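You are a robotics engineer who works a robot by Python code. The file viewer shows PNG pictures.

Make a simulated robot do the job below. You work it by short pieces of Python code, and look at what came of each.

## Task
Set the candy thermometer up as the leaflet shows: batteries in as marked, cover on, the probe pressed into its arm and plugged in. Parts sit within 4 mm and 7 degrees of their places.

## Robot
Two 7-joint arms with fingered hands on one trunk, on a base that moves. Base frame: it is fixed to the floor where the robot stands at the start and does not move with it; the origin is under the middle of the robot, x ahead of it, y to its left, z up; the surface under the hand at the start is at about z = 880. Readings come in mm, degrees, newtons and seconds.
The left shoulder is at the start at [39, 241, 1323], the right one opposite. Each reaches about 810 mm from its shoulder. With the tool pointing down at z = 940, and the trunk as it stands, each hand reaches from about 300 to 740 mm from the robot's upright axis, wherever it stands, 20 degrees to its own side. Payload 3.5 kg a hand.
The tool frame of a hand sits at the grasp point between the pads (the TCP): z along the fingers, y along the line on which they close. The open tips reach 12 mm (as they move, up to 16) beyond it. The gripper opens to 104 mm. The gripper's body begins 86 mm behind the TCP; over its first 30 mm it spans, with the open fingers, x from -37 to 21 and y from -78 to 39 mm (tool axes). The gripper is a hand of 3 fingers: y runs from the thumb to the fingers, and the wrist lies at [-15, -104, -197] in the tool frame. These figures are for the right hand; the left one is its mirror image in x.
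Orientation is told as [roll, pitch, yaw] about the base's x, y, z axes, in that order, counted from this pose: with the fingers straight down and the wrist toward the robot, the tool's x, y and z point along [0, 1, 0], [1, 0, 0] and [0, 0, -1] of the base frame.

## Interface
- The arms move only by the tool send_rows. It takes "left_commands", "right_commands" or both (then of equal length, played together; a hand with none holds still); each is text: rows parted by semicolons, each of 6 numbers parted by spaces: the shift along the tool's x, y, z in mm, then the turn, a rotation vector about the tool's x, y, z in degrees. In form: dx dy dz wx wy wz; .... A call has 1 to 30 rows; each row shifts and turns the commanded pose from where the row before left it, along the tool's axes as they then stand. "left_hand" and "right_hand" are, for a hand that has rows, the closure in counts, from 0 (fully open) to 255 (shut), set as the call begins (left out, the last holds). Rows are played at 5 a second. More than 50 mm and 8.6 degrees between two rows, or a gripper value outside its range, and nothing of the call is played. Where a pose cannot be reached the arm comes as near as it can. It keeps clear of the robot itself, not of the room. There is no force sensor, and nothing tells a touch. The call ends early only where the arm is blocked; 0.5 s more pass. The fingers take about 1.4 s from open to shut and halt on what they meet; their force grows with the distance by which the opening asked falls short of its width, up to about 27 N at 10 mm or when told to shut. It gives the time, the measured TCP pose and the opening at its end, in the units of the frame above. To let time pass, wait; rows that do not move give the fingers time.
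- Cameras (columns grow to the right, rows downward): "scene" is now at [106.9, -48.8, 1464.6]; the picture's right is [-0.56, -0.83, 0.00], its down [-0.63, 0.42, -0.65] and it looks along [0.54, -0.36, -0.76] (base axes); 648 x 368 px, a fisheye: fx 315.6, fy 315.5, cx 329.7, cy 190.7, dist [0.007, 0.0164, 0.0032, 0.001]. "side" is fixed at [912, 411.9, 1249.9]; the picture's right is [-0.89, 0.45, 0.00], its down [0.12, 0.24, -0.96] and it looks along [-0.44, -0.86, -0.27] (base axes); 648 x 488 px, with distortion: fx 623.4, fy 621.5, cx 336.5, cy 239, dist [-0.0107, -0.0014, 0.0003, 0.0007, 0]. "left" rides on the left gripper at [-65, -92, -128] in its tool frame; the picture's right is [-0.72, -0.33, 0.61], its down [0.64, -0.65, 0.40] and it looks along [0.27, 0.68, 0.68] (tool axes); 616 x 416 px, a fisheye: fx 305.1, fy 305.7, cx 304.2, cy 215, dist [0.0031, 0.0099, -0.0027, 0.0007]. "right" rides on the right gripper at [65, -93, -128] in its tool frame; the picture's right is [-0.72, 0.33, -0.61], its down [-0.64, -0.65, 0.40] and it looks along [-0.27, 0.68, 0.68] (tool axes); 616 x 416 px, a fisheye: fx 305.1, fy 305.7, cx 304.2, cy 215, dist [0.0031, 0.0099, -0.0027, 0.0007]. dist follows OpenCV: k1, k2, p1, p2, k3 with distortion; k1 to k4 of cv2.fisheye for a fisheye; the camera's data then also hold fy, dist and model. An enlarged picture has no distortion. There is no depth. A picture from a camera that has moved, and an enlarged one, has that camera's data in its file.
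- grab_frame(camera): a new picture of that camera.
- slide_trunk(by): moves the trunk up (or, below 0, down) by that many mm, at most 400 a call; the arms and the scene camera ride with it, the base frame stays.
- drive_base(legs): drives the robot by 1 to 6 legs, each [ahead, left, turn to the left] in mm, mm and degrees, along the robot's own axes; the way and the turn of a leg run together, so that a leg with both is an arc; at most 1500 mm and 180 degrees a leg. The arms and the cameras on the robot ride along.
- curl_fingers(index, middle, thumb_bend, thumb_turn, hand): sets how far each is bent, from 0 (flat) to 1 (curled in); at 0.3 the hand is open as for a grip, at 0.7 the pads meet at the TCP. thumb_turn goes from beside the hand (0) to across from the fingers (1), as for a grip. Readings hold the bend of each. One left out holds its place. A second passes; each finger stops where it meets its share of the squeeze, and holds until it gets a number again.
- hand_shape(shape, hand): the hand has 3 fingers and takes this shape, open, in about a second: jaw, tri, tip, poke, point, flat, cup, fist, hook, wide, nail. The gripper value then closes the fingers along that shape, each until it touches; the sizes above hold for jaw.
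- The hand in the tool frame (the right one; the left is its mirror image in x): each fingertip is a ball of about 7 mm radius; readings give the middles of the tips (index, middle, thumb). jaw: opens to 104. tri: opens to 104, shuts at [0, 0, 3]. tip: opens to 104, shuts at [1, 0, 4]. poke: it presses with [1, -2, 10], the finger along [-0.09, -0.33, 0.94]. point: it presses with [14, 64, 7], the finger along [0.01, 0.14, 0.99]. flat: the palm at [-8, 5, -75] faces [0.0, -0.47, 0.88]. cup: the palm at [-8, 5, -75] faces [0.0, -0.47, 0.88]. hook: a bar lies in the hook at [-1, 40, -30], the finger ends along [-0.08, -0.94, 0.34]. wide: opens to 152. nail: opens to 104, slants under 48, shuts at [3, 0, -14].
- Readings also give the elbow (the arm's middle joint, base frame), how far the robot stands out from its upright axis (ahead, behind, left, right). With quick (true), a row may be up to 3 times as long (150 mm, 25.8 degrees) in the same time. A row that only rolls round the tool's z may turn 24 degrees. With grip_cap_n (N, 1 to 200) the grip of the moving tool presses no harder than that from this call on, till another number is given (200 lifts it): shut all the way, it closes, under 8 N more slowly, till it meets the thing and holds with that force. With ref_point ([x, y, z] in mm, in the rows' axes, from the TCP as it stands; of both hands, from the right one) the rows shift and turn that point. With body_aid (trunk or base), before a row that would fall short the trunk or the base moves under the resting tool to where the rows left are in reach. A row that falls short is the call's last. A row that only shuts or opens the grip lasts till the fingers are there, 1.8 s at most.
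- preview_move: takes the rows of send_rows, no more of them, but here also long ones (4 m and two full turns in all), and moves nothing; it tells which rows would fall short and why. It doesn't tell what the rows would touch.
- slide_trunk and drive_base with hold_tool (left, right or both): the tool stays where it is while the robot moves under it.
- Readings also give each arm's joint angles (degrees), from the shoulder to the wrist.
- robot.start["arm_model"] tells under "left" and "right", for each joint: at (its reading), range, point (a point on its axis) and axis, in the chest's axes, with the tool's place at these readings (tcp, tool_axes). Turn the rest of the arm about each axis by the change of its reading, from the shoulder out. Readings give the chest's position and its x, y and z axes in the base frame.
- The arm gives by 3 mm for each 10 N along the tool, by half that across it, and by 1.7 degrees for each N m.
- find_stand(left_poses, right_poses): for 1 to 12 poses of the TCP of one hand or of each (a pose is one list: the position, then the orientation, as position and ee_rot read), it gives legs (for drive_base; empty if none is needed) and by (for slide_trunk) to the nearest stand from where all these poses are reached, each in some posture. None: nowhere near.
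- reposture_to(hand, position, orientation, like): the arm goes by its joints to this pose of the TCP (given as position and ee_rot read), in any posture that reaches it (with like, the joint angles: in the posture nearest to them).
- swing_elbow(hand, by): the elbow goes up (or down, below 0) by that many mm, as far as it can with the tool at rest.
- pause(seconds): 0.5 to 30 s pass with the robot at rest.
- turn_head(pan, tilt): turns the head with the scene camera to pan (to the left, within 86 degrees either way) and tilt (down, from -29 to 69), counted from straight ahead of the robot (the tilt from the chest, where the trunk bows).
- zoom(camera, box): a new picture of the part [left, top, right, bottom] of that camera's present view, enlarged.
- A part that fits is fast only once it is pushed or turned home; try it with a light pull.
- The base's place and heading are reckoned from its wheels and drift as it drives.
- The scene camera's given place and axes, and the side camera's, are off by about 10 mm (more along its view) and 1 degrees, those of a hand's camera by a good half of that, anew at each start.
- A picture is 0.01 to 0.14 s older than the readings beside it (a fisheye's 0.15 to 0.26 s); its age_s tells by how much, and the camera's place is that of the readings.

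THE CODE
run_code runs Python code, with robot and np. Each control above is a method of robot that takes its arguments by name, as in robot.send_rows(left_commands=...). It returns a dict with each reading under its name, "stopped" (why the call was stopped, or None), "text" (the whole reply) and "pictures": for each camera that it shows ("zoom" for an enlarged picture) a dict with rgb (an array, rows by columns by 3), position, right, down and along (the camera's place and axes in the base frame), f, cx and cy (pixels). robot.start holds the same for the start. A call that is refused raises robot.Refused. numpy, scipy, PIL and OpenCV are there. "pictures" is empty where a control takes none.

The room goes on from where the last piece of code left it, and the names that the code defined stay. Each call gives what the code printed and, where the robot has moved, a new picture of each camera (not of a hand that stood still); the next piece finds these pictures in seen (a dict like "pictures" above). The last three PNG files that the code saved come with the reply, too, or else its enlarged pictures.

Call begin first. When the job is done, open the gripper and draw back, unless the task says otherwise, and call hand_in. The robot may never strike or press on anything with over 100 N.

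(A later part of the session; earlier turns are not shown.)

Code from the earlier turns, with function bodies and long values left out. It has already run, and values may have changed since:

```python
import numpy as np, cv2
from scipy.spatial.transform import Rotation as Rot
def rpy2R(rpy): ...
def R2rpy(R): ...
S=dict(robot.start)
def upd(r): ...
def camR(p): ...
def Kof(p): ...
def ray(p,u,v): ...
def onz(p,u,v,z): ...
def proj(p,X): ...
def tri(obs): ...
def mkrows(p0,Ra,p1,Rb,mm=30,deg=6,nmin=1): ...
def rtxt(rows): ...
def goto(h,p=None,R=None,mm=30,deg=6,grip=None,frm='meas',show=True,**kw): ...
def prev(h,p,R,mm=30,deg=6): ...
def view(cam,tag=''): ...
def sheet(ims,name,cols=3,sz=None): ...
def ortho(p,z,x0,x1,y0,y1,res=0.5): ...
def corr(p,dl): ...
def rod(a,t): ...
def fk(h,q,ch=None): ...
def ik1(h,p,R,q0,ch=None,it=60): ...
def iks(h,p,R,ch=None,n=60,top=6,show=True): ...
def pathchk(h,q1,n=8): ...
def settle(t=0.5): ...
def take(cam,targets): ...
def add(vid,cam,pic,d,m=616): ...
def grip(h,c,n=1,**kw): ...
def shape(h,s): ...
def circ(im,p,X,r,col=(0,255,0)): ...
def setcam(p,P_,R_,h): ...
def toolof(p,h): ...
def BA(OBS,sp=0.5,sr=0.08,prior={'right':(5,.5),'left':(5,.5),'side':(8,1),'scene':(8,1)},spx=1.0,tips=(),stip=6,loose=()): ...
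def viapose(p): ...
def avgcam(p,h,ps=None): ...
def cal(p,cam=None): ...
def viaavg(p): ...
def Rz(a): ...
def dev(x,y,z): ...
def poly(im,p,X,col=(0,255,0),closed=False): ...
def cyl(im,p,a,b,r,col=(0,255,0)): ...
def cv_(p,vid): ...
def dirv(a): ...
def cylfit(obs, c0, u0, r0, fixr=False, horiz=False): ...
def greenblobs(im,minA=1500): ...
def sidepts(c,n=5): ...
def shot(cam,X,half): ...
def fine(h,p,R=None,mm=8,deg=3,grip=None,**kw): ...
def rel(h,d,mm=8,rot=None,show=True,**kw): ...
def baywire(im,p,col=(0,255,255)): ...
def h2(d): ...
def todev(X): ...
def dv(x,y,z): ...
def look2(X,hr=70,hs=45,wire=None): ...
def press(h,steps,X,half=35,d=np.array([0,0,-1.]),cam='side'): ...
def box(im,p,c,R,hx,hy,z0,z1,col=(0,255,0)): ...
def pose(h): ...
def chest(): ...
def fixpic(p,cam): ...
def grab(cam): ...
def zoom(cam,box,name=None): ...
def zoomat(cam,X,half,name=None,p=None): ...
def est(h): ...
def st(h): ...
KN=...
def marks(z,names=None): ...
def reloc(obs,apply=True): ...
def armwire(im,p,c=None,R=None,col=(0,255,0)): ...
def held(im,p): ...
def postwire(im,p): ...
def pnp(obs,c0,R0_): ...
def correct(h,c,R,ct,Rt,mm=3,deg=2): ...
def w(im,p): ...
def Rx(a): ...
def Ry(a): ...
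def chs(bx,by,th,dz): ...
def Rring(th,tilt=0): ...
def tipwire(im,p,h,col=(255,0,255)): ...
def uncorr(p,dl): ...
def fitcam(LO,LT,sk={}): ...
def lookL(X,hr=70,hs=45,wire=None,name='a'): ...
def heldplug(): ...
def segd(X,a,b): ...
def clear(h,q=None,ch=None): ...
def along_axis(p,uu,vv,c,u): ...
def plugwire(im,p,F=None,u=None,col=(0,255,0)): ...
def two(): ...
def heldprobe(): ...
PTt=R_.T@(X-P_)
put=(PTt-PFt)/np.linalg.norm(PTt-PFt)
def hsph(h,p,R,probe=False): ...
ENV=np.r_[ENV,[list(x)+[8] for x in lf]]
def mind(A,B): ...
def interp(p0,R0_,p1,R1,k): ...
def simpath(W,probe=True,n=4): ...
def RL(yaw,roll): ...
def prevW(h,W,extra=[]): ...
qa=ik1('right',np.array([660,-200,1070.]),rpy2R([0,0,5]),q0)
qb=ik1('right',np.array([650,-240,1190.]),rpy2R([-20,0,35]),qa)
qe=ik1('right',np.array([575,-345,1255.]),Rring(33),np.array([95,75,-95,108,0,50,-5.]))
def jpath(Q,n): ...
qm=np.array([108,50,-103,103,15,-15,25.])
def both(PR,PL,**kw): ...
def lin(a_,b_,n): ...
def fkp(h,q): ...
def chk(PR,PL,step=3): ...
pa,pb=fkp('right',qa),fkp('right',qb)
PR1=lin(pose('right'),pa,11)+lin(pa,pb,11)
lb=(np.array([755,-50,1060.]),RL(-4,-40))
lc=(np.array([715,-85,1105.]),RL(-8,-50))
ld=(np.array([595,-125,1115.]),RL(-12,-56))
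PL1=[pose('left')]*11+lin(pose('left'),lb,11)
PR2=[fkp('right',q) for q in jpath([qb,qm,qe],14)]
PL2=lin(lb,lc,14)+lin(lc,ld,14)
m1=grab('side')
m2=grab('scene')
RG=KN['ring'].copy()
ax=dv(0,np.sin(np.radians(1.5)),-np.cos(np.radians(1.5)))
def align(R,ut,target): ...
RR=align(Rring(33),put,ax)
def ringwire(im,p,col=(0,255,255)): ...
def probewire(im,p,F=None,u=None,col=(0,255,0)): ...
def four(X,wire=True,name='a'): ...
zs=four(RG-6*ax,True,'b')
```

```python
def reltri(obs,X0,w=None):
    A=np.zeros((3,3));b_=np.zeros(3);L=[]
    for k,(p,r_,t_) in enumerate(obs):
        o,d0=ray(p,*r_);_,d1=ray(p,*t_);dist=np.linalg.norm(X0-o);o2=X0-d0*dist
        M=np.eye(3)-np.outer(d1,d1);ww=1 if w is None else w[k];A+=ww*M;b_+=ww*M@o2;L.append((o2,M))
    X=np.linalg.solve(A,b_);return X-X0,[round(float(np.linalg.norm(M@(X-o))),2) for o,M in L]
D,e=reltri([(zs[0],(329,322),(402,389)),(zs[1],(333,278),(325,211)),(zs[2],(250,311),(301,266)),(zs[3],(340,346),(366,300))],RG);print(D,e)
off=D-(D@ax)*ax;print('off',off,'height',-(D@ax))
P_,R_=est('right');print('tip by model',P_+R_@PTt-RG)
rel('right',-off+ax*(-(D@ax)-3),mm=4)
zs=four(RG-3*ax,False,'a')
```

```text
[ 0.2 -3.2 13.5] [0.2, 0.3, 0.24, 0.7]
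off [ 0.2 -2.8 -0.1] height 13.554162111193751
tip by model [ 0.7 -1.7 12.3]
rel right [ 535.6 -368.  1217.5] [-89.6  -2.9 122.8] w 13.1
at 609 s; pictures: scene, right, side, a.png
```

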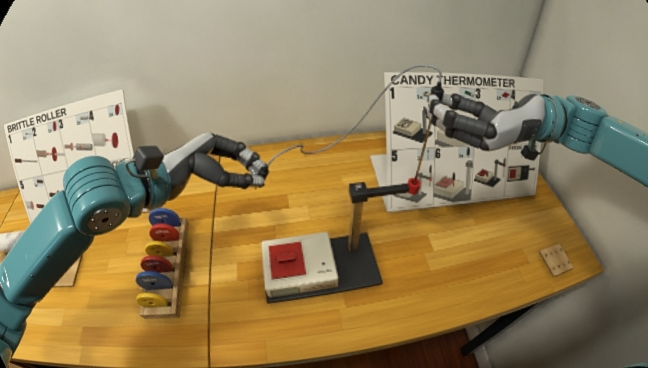

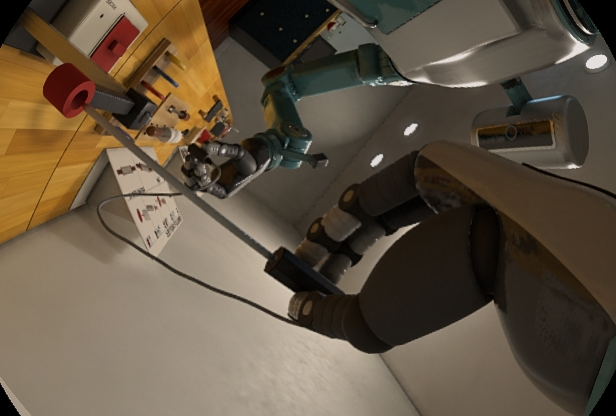

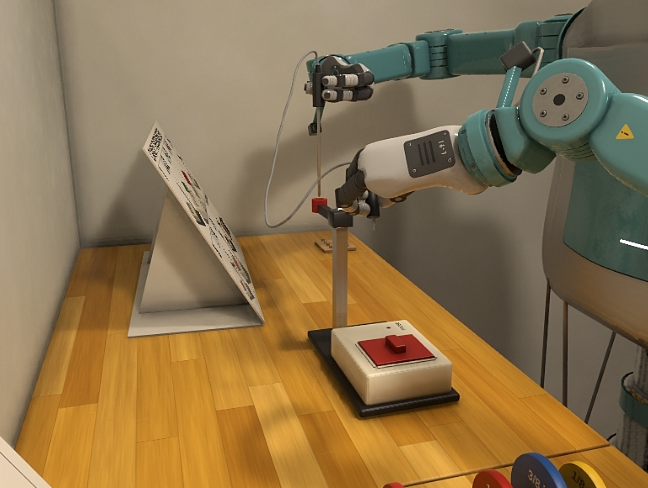

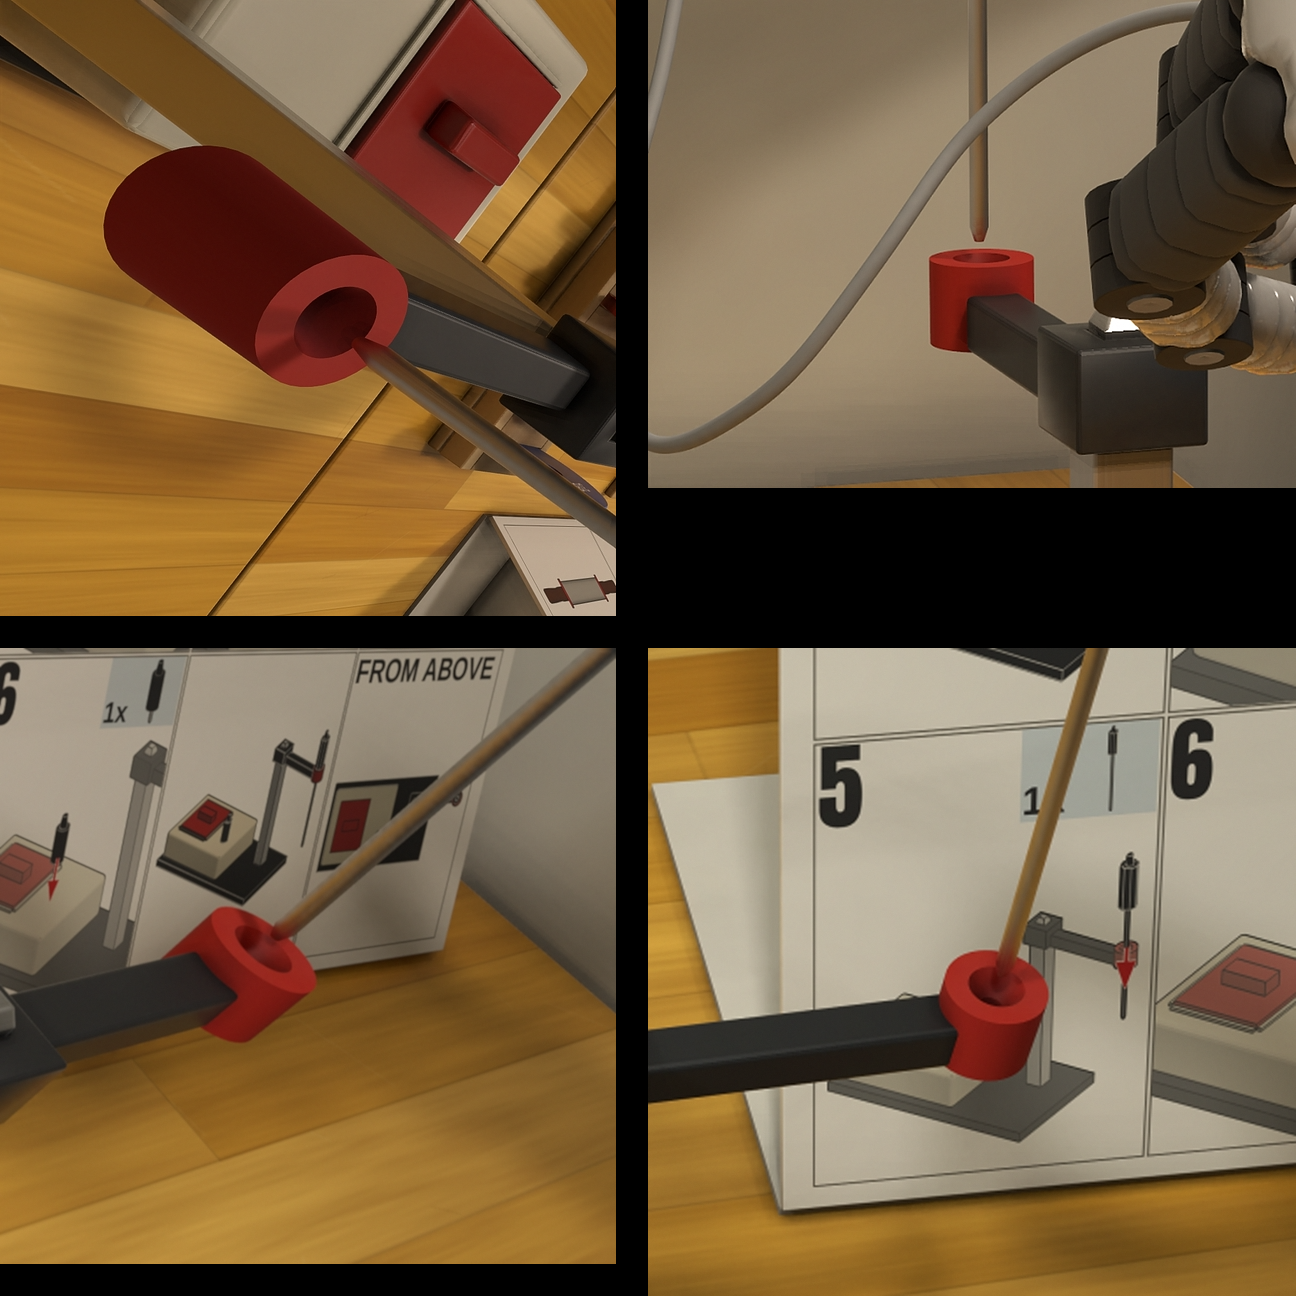

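```python
rel('right',[-0.3,0,0],show=False)
ims=press('right',[14,16],RG,40,d=ax)
zs=four(RG+8*ax,False,'a');sheet(ims,'b',2)
```

```text
cmd 14.0 moved [  0.7   0.6 -14.3] lag -0.4 [-89.6  -2.9 122.8] [[9.3, 11.6, 3.9], [-8.8, 11.7, 3.1], [-0.6, -14.2, 2.3]]
cmd 30.0 moved [  0.    1.2 -30.4] lag -0.4 [-89.6  -2.9 122.8] [[9.3, 11.6, 3.9], [-8.8, 11.7, 3.1], [-0.6, -14.2, 2.3]]
at 615 s; pictures: scene, right, side, a.png, b.png
```

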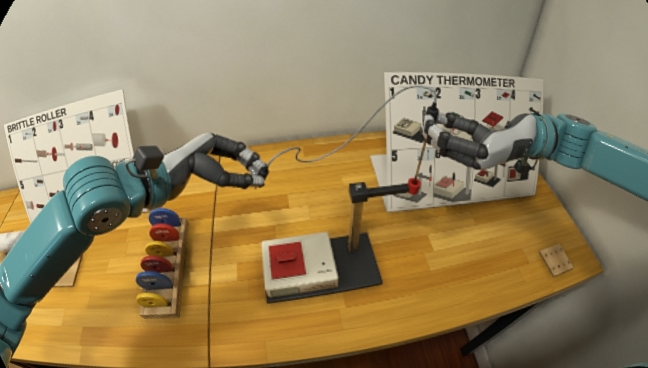

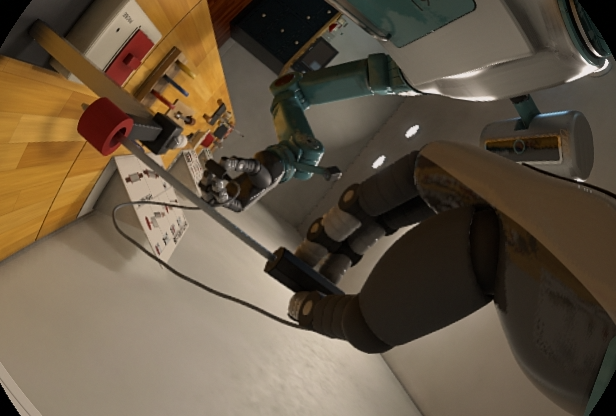

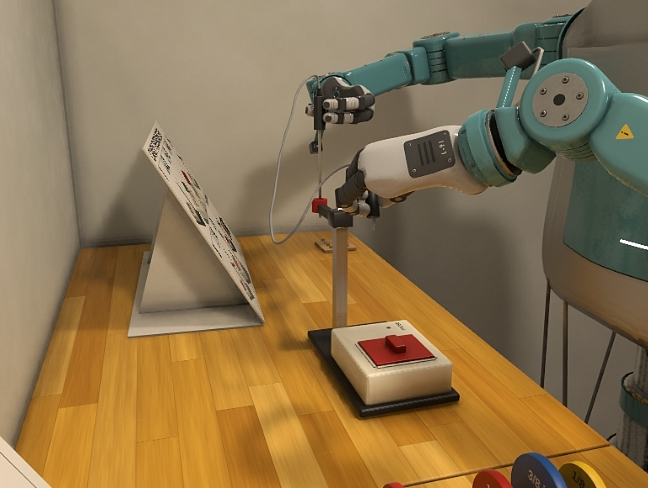

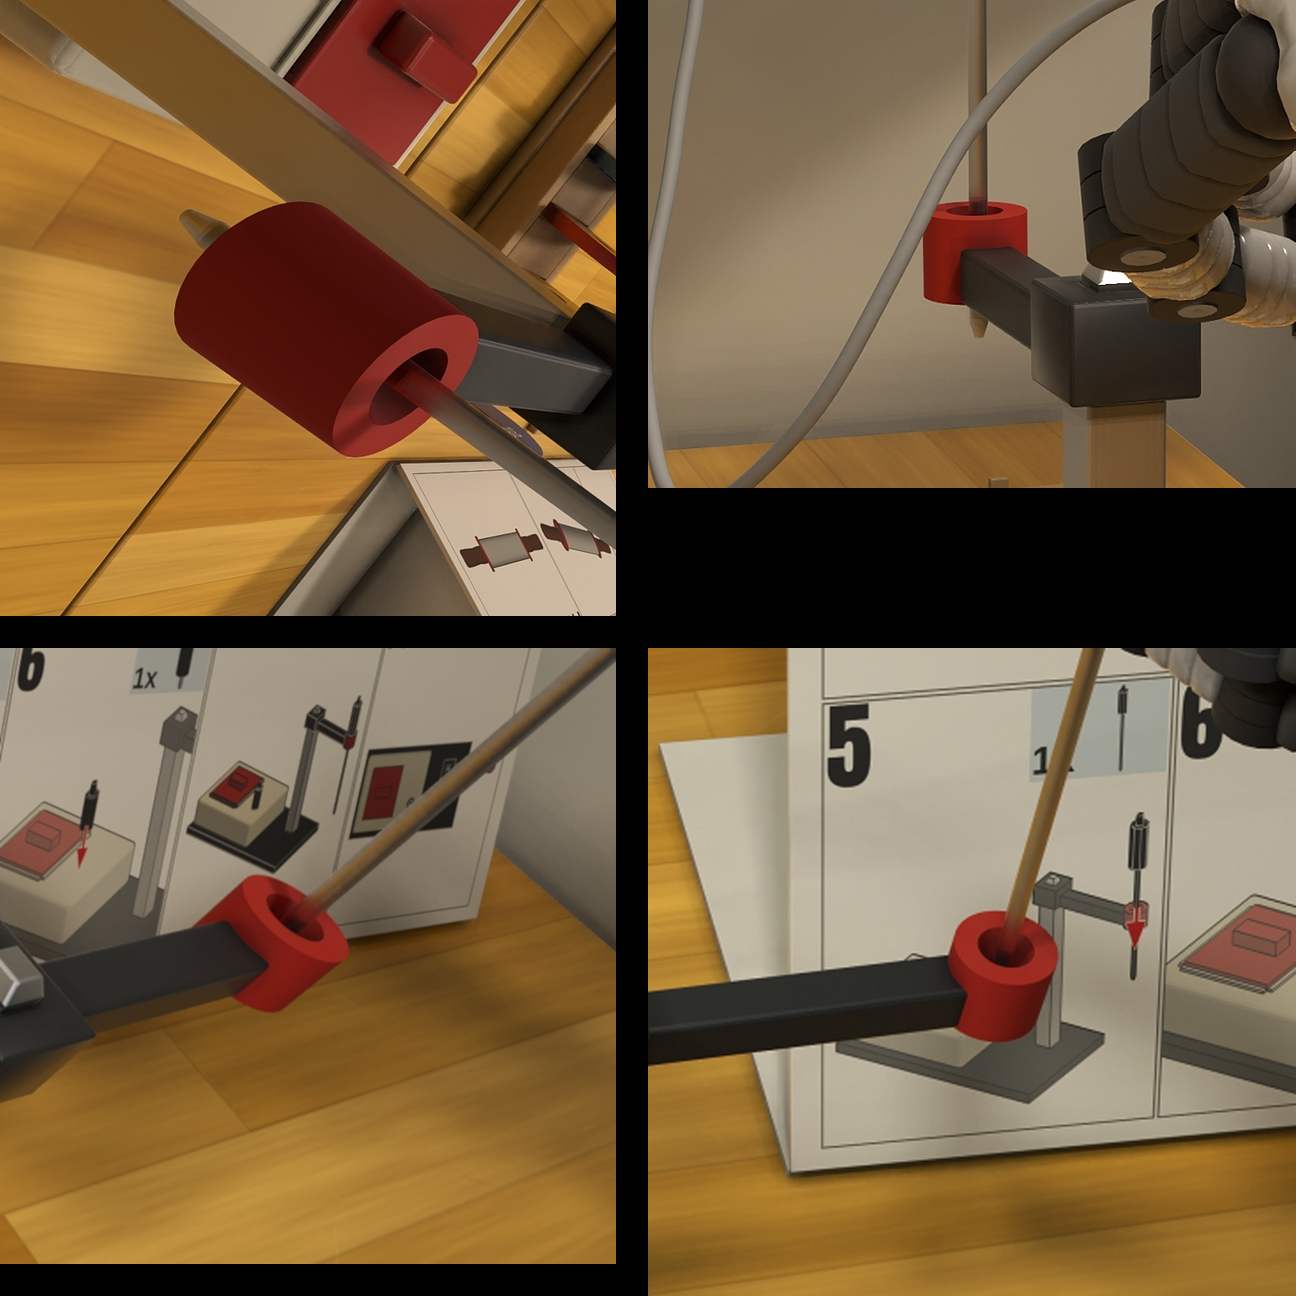

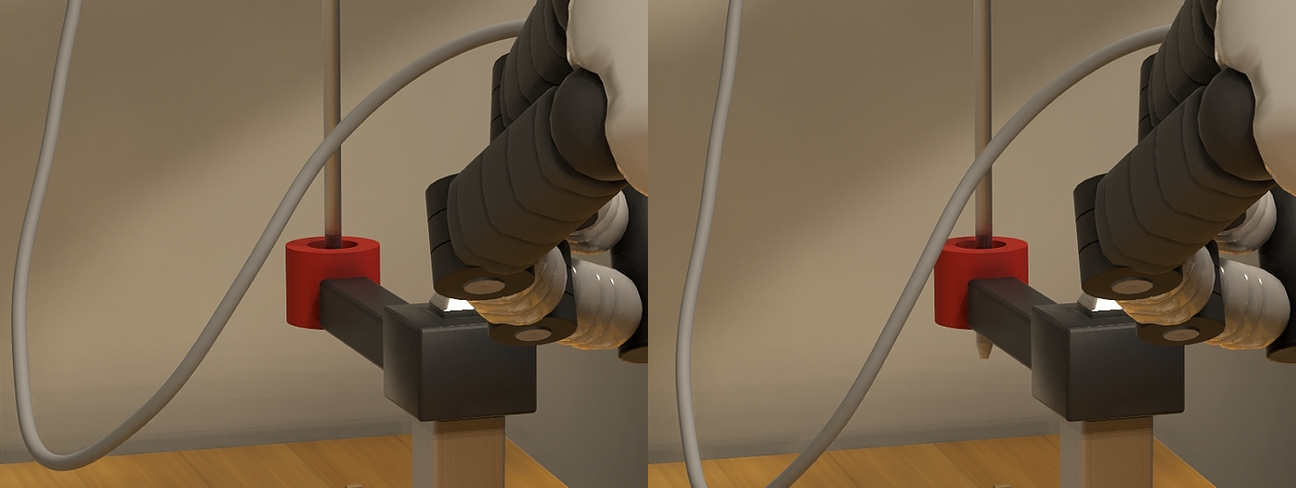

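```python
rel('right',45*ax,mm=5);st('right');b1=shot('side',RG,45)
rel('right',42*ax,mm=5);st('right');print(S['right_fingertips'],S['left_gripper_width'])
zs=four(RG-8*ax,False,'a');F,u=heldprobe();print(F-RG);sheet([b1],'b',1)
```

```text
rel right [ 534.8 -365.8 1142.2] [-89.6  -2.9 122.8] w 13.1
right [ 536.1 -366.7 1141.8] [-89.6  -2.9 122.8] w 13.1 elb [ 173. -617. 1249.] q [  83.   76. -100.  105.    8.   54.  -23.]
rel right [ 534.9 -364.5 1099.2] [-89.6  -2.9 122.8] w 12.7
right [ 536.4 -364.2 1099.5] [-89.6  -2.9 122.8] w 12.7 elb [ 182. -612. 1234.] q [  77.   73. -100.  101.   10.   56.  -30.]
[[9.3, 11.6, 3.9], [-8.6, 12.0, 2.6], [-0.6, -14.2, 2.3]] 10.2
[-1.3  2.5  9.1]
at 620 s; pictures: scene, right, side, a.png, b.png
```

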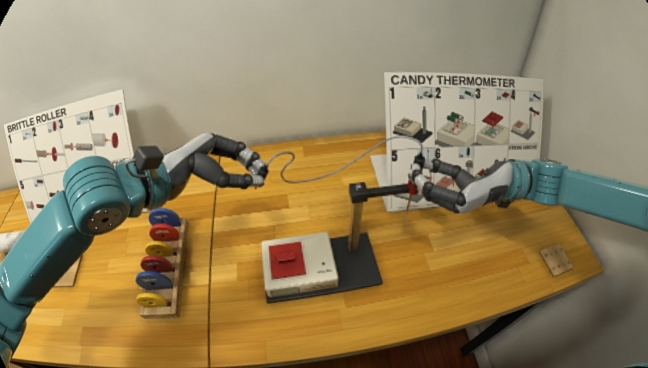

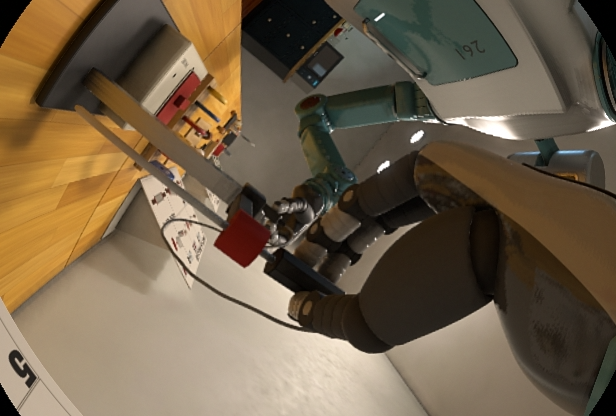

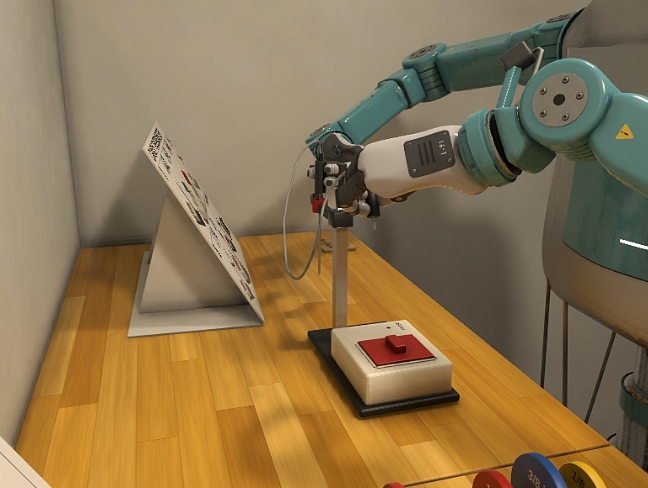

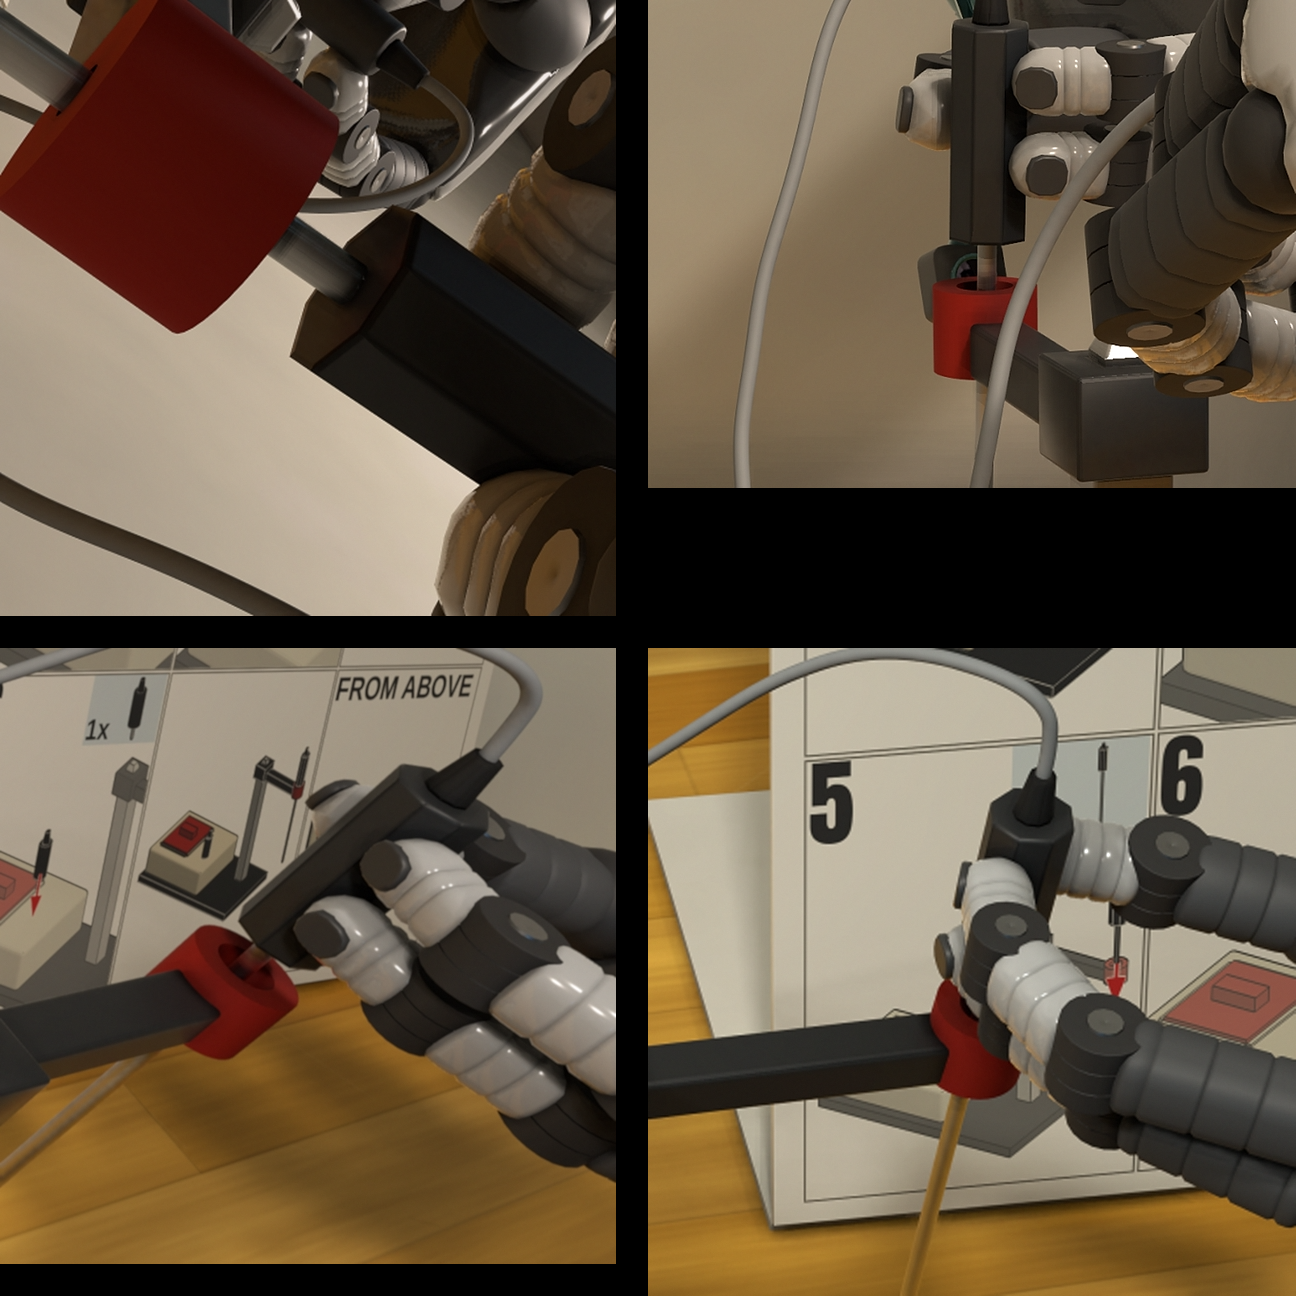

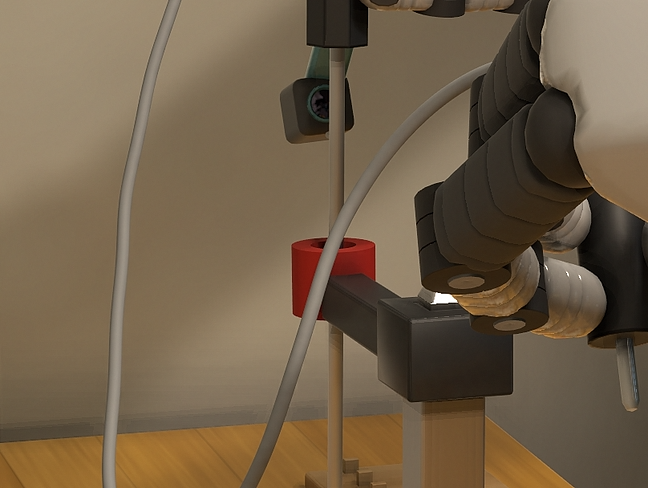

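```python
rel('right',[1.0,-0.8,0],show=False,grip_cap_n=20)
ims=press('right',[6,3,2,2],RG+[0,0,5],30,d=ax)
sheet(ims,'a',2);z=shot('right',RG,60);sheet([z],'b',1);print(S['left_gripper_width'])
```

```text
cmd 6.0 moved [-1.2 -0.5 -5.7] lag 0.3 [-89.7  -2.9 122.8] [[9.3, 11.6, 3.9], [-8.6, 12.0, 2.6], [-0.9, -14.6, 1.2]]
cmd 9.0 moved [-1.   0.6 -7.9] lag 1.1 [-89.7  -2.9 122.7] [[9.3, 11.6, 3.9], [-8.0, 12.0, 3.2], [-0.9, -14.6, 1.2]]
cmd 11.0 moved [ -0.1  -0.6 -10.1] lag 0.9 [-89.7  -2.9 122.7] [[9.3, 11.6, 3.9], [-8.0, 12.0, 3.2], [-0.9, -14.6, 1.2]]
cmd 13.0 moved [ -0.2  -0.2 -11.2] lag 1.8 [-89.9  -2.8 122.7] [[9.3, 11.6, 3.9], [-8.0, 12.0, 3.2], [-1.1, -14.1, 3.1]]
9.0
at 627 s; pictures: scene, right, side, a.png, b.png
```

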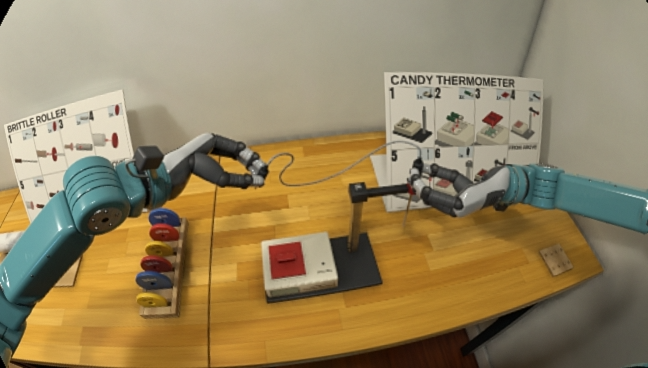

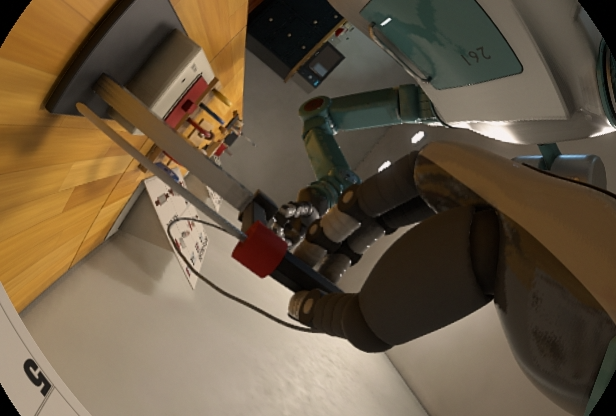

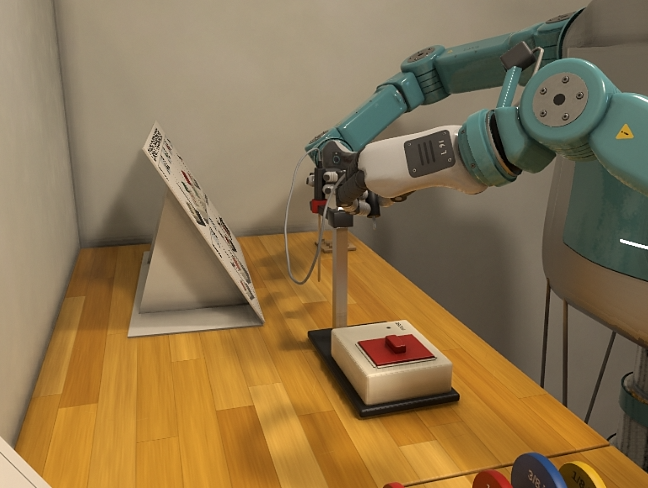

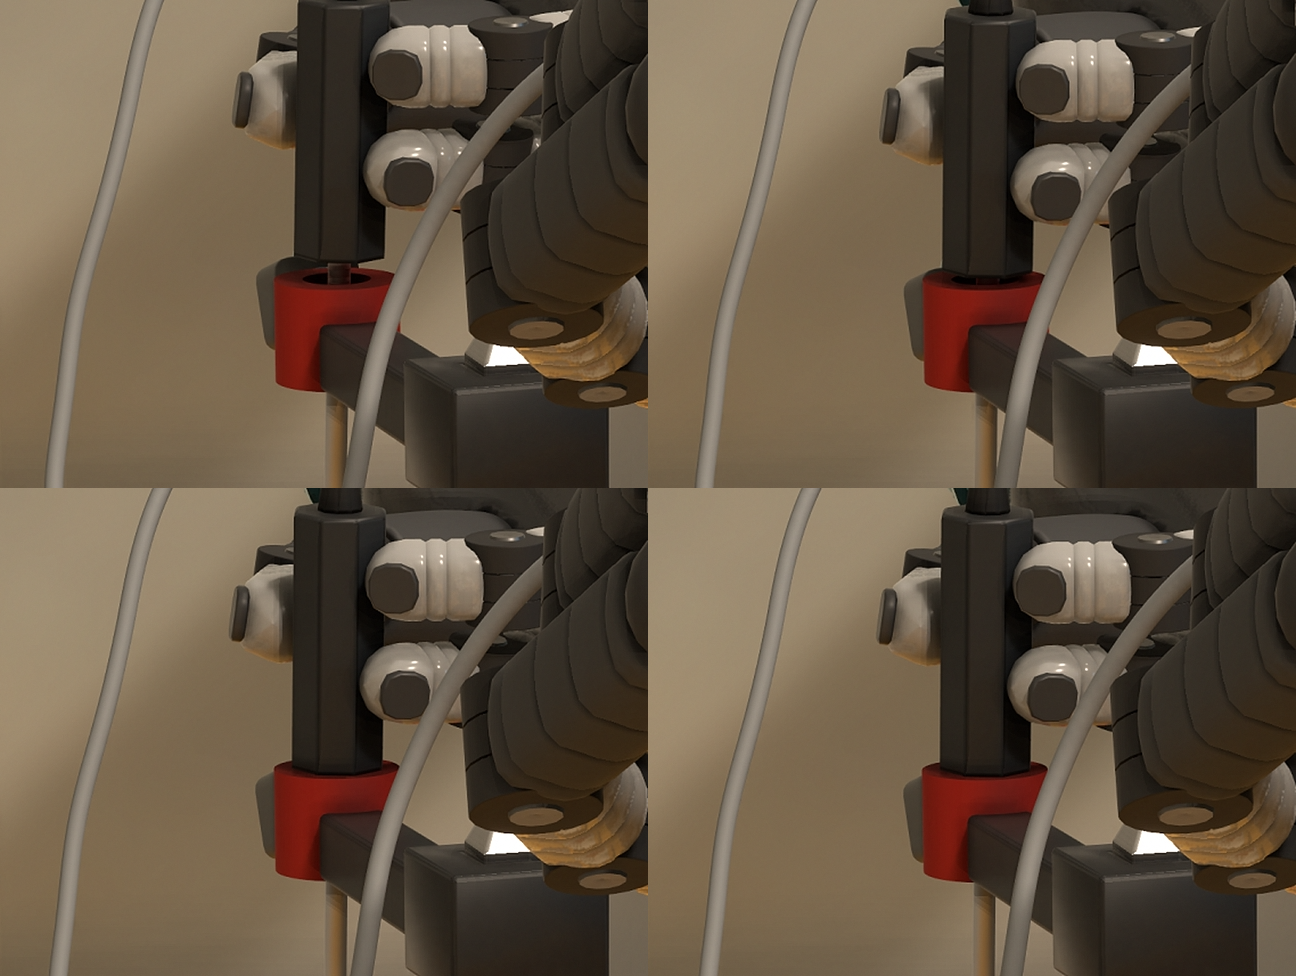

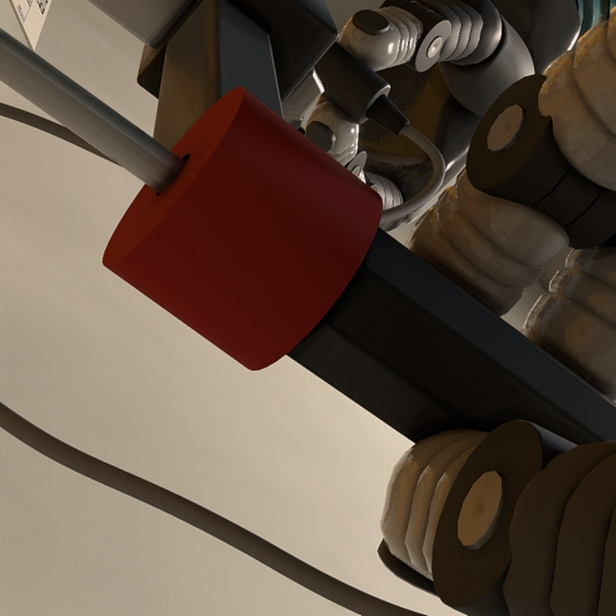

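```python
ims=press('right',[1.5,1.5],RG+[0,0,5],30,d=ax)
ims+=[shot('side',KN['sock']-[0,0,30],70)]
rel('right',-4.5*ax,mm=1.5);ims+=[shot('side',RG+[0,0,5],30)];print(S['right_fingertips'])
sheet(ims,'a',2)
```

```text
cmd 1.5 moved [-0.3 -0.7  0.5] lag 2.0 [-89.9  -3.1 122.9] [[9.3, 11.6, 3.9], [-8.0, 12.0, 3.2], [-1.1, -14.1, 3.1]]
cmd 3.0 moved [-0.3  0.4 -1. ] lag 1.9 [-90.   -3.2 122.9] [[8.9, 10.5, 4.5], [-8.0, 12.0, 3.2], [-0.9, -14.8, 1.8]]
rel right [ 535.3 -364.7 1090.1] [-89.7  -3.1 122.9] w 11.4
[[8.9, 10.5, 4.5], [-8.0, 12.0, 3.2], [-0.4, -14.9, 1.6]]
at 630 s; pictures: scene, side, a.png
```

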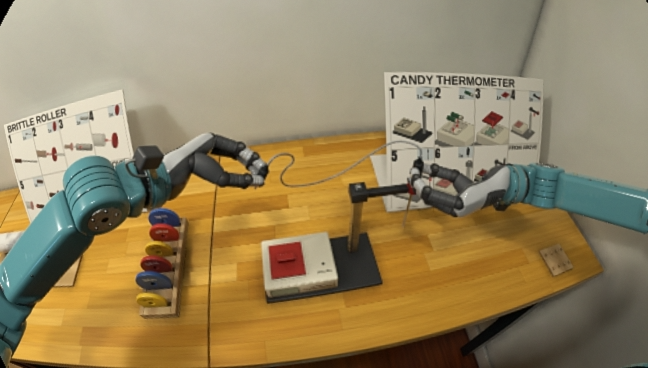

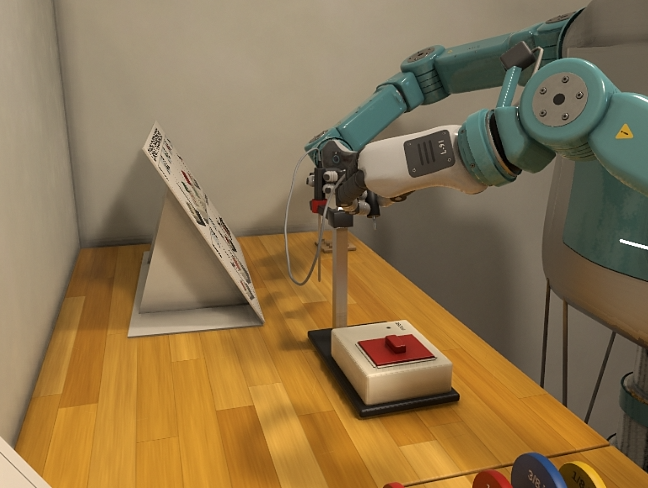

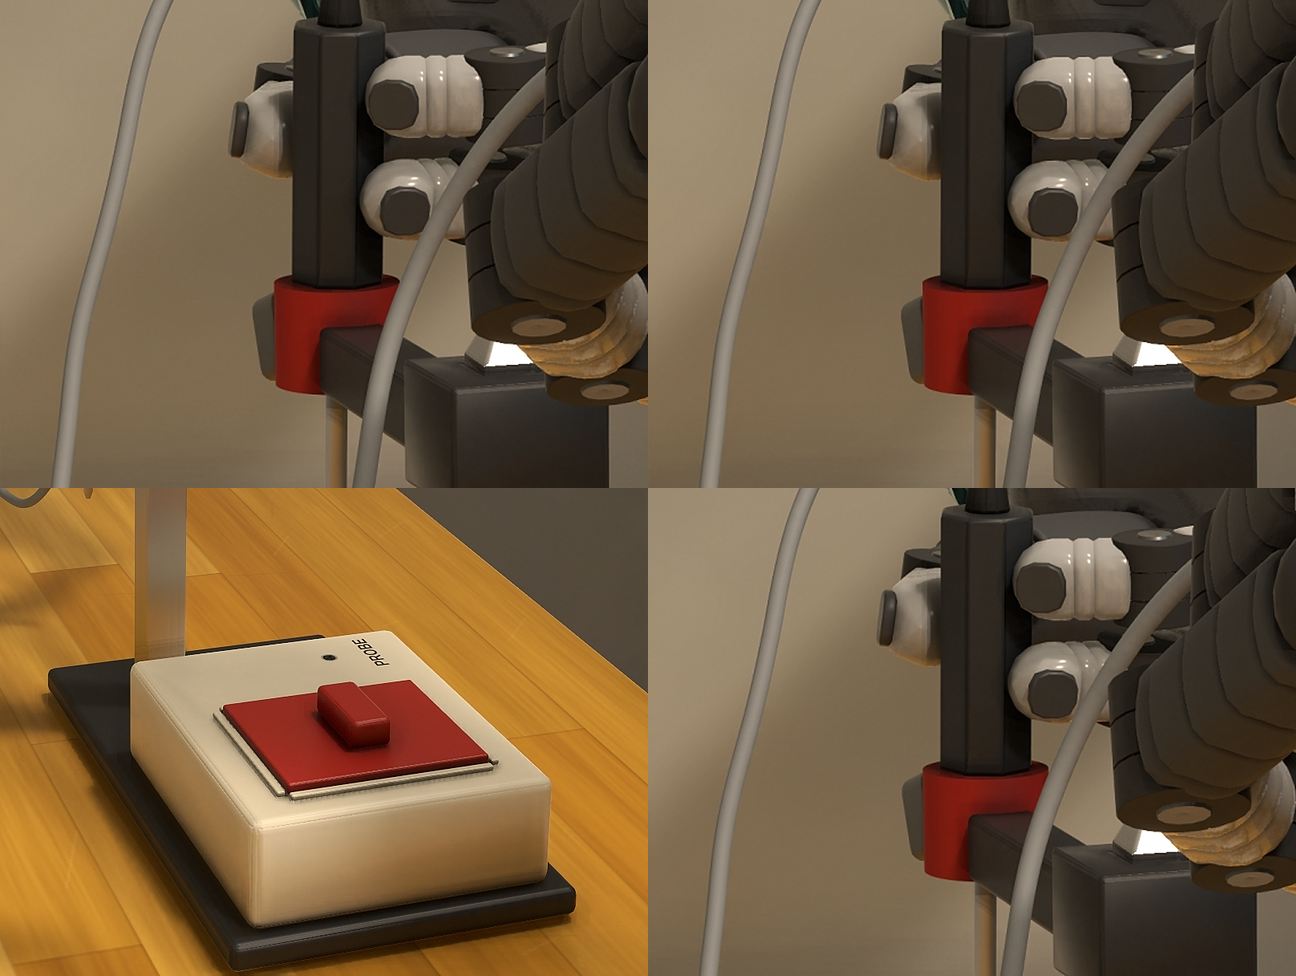

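```python
rel('right',-3.0*ax,mm=1.5);i1=shot('side',RG+[0,0,5],30);i2=shot('right',RG,60)
rel('right',5.5*ax,mm=1.5);i3=shot('side',RG+[0,0,5],30);i4=shot('right',RG,60)
sheet([i1,i2,i3,i4],'a',2)
```

```text
rel right [ 536.6 -365.7 1091.1] [-89.6  -3.1 122.9] w 11.4
rel right [ 534.7 -365.3 1088.1] [-89.9  -3.1 122.9] w 10.3
at 633 s; pictures: scene, side, a.png
```

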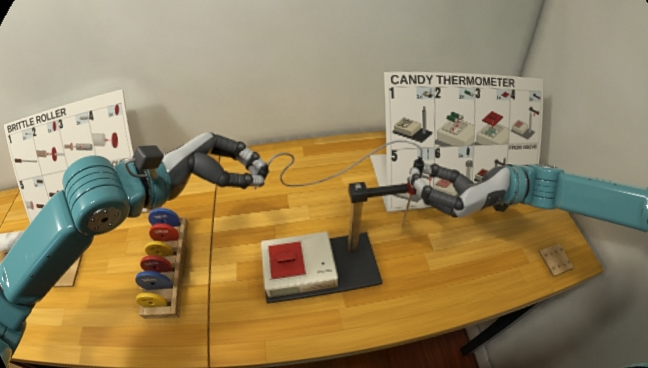

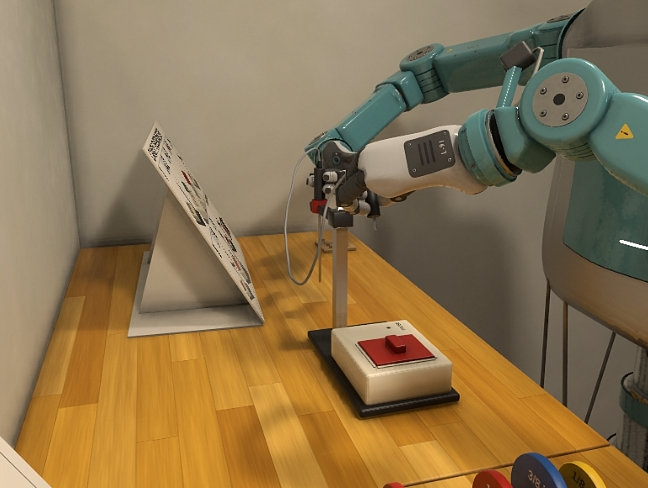

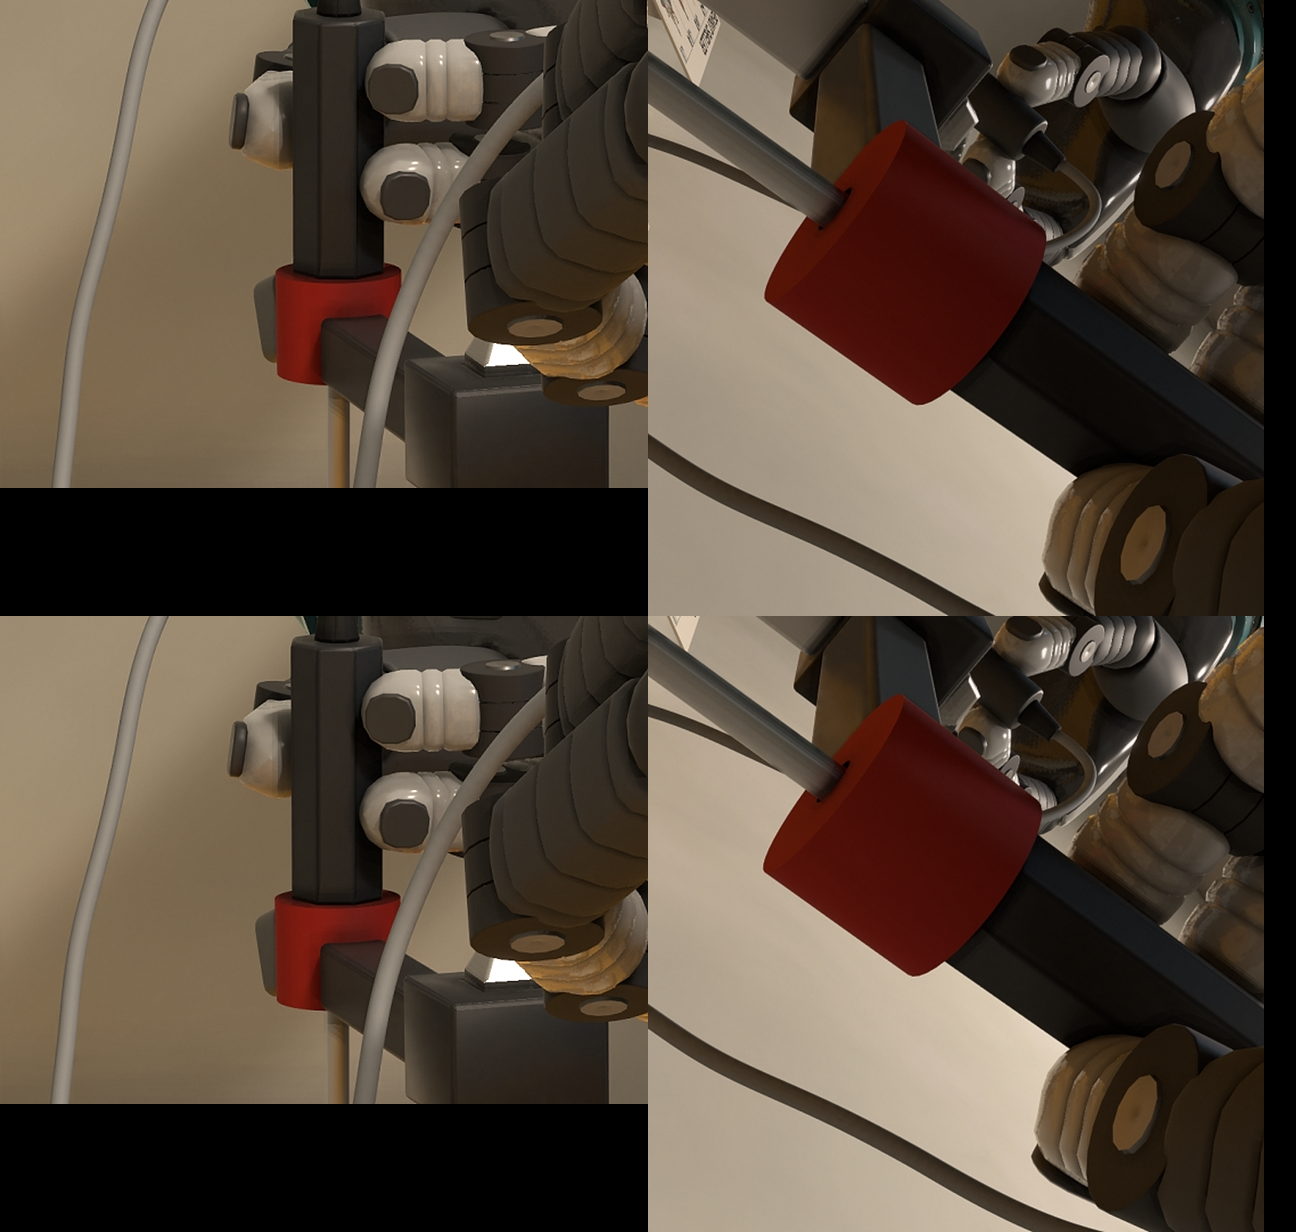

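```python
rel('right',-1.2*ax,show=False)
grip('right',200,n=2);grip('right',175,n=1)
R_=pose('right')[1]
rel('right',-70*R_[:,2]+[0,0,4],mm=12);st('right');st('left')
a=shot('side',RG-[0,0,20],75);b=shot('left',RG,70);sheet([a,b],'a',2)
for p,th in[([455,-345,1105],30),([460,-350,1100],40)]: iks('right',p,Rring(th),top=2)
```

```text
rel right [ 477.2 -400.8 1091.6] [-89.6  -3.2 123.1] w 31.6
right [ 477.5 -400.9 1091.8] [-89.6  -3.1 123.1] w 31.6 elb [ 134. -618. 1250.] q [  77.   83. -104.  103.    8.   64.  -32.]
left [ 595.1 -126.6 1114.7] [-55.9   0.3 -11.7] w 8.8 elb [ 440.  314. 1123.] q [ 49.  45. -49. 126.  48. -51.  89.]
right [ 455 -345 1105] [-90.   0. 120.] 22
   m23 [  -2   24   23  121  116  -86 -149] elb [ 101 -443 1000] wr [ 337 -534 1120]
   m23 [ -9  40  15 121 -52  70  21] elb [  68 -507 1047] wr [ 336 -534 1120]
right [ 460 -350 1100] [-90.   0. 130.] 26
   m33 [  1  46   6 111 -45  78  15] elb [ 102 -532 1063] wr [ 376 -557 1115]
   m33 [ 16  77 -33 111 -12  61 -17] elb [ 113 -608 1196] wr [ 376 -557 1115]
at 638 s; pictures: scene, right, side, a.png
```

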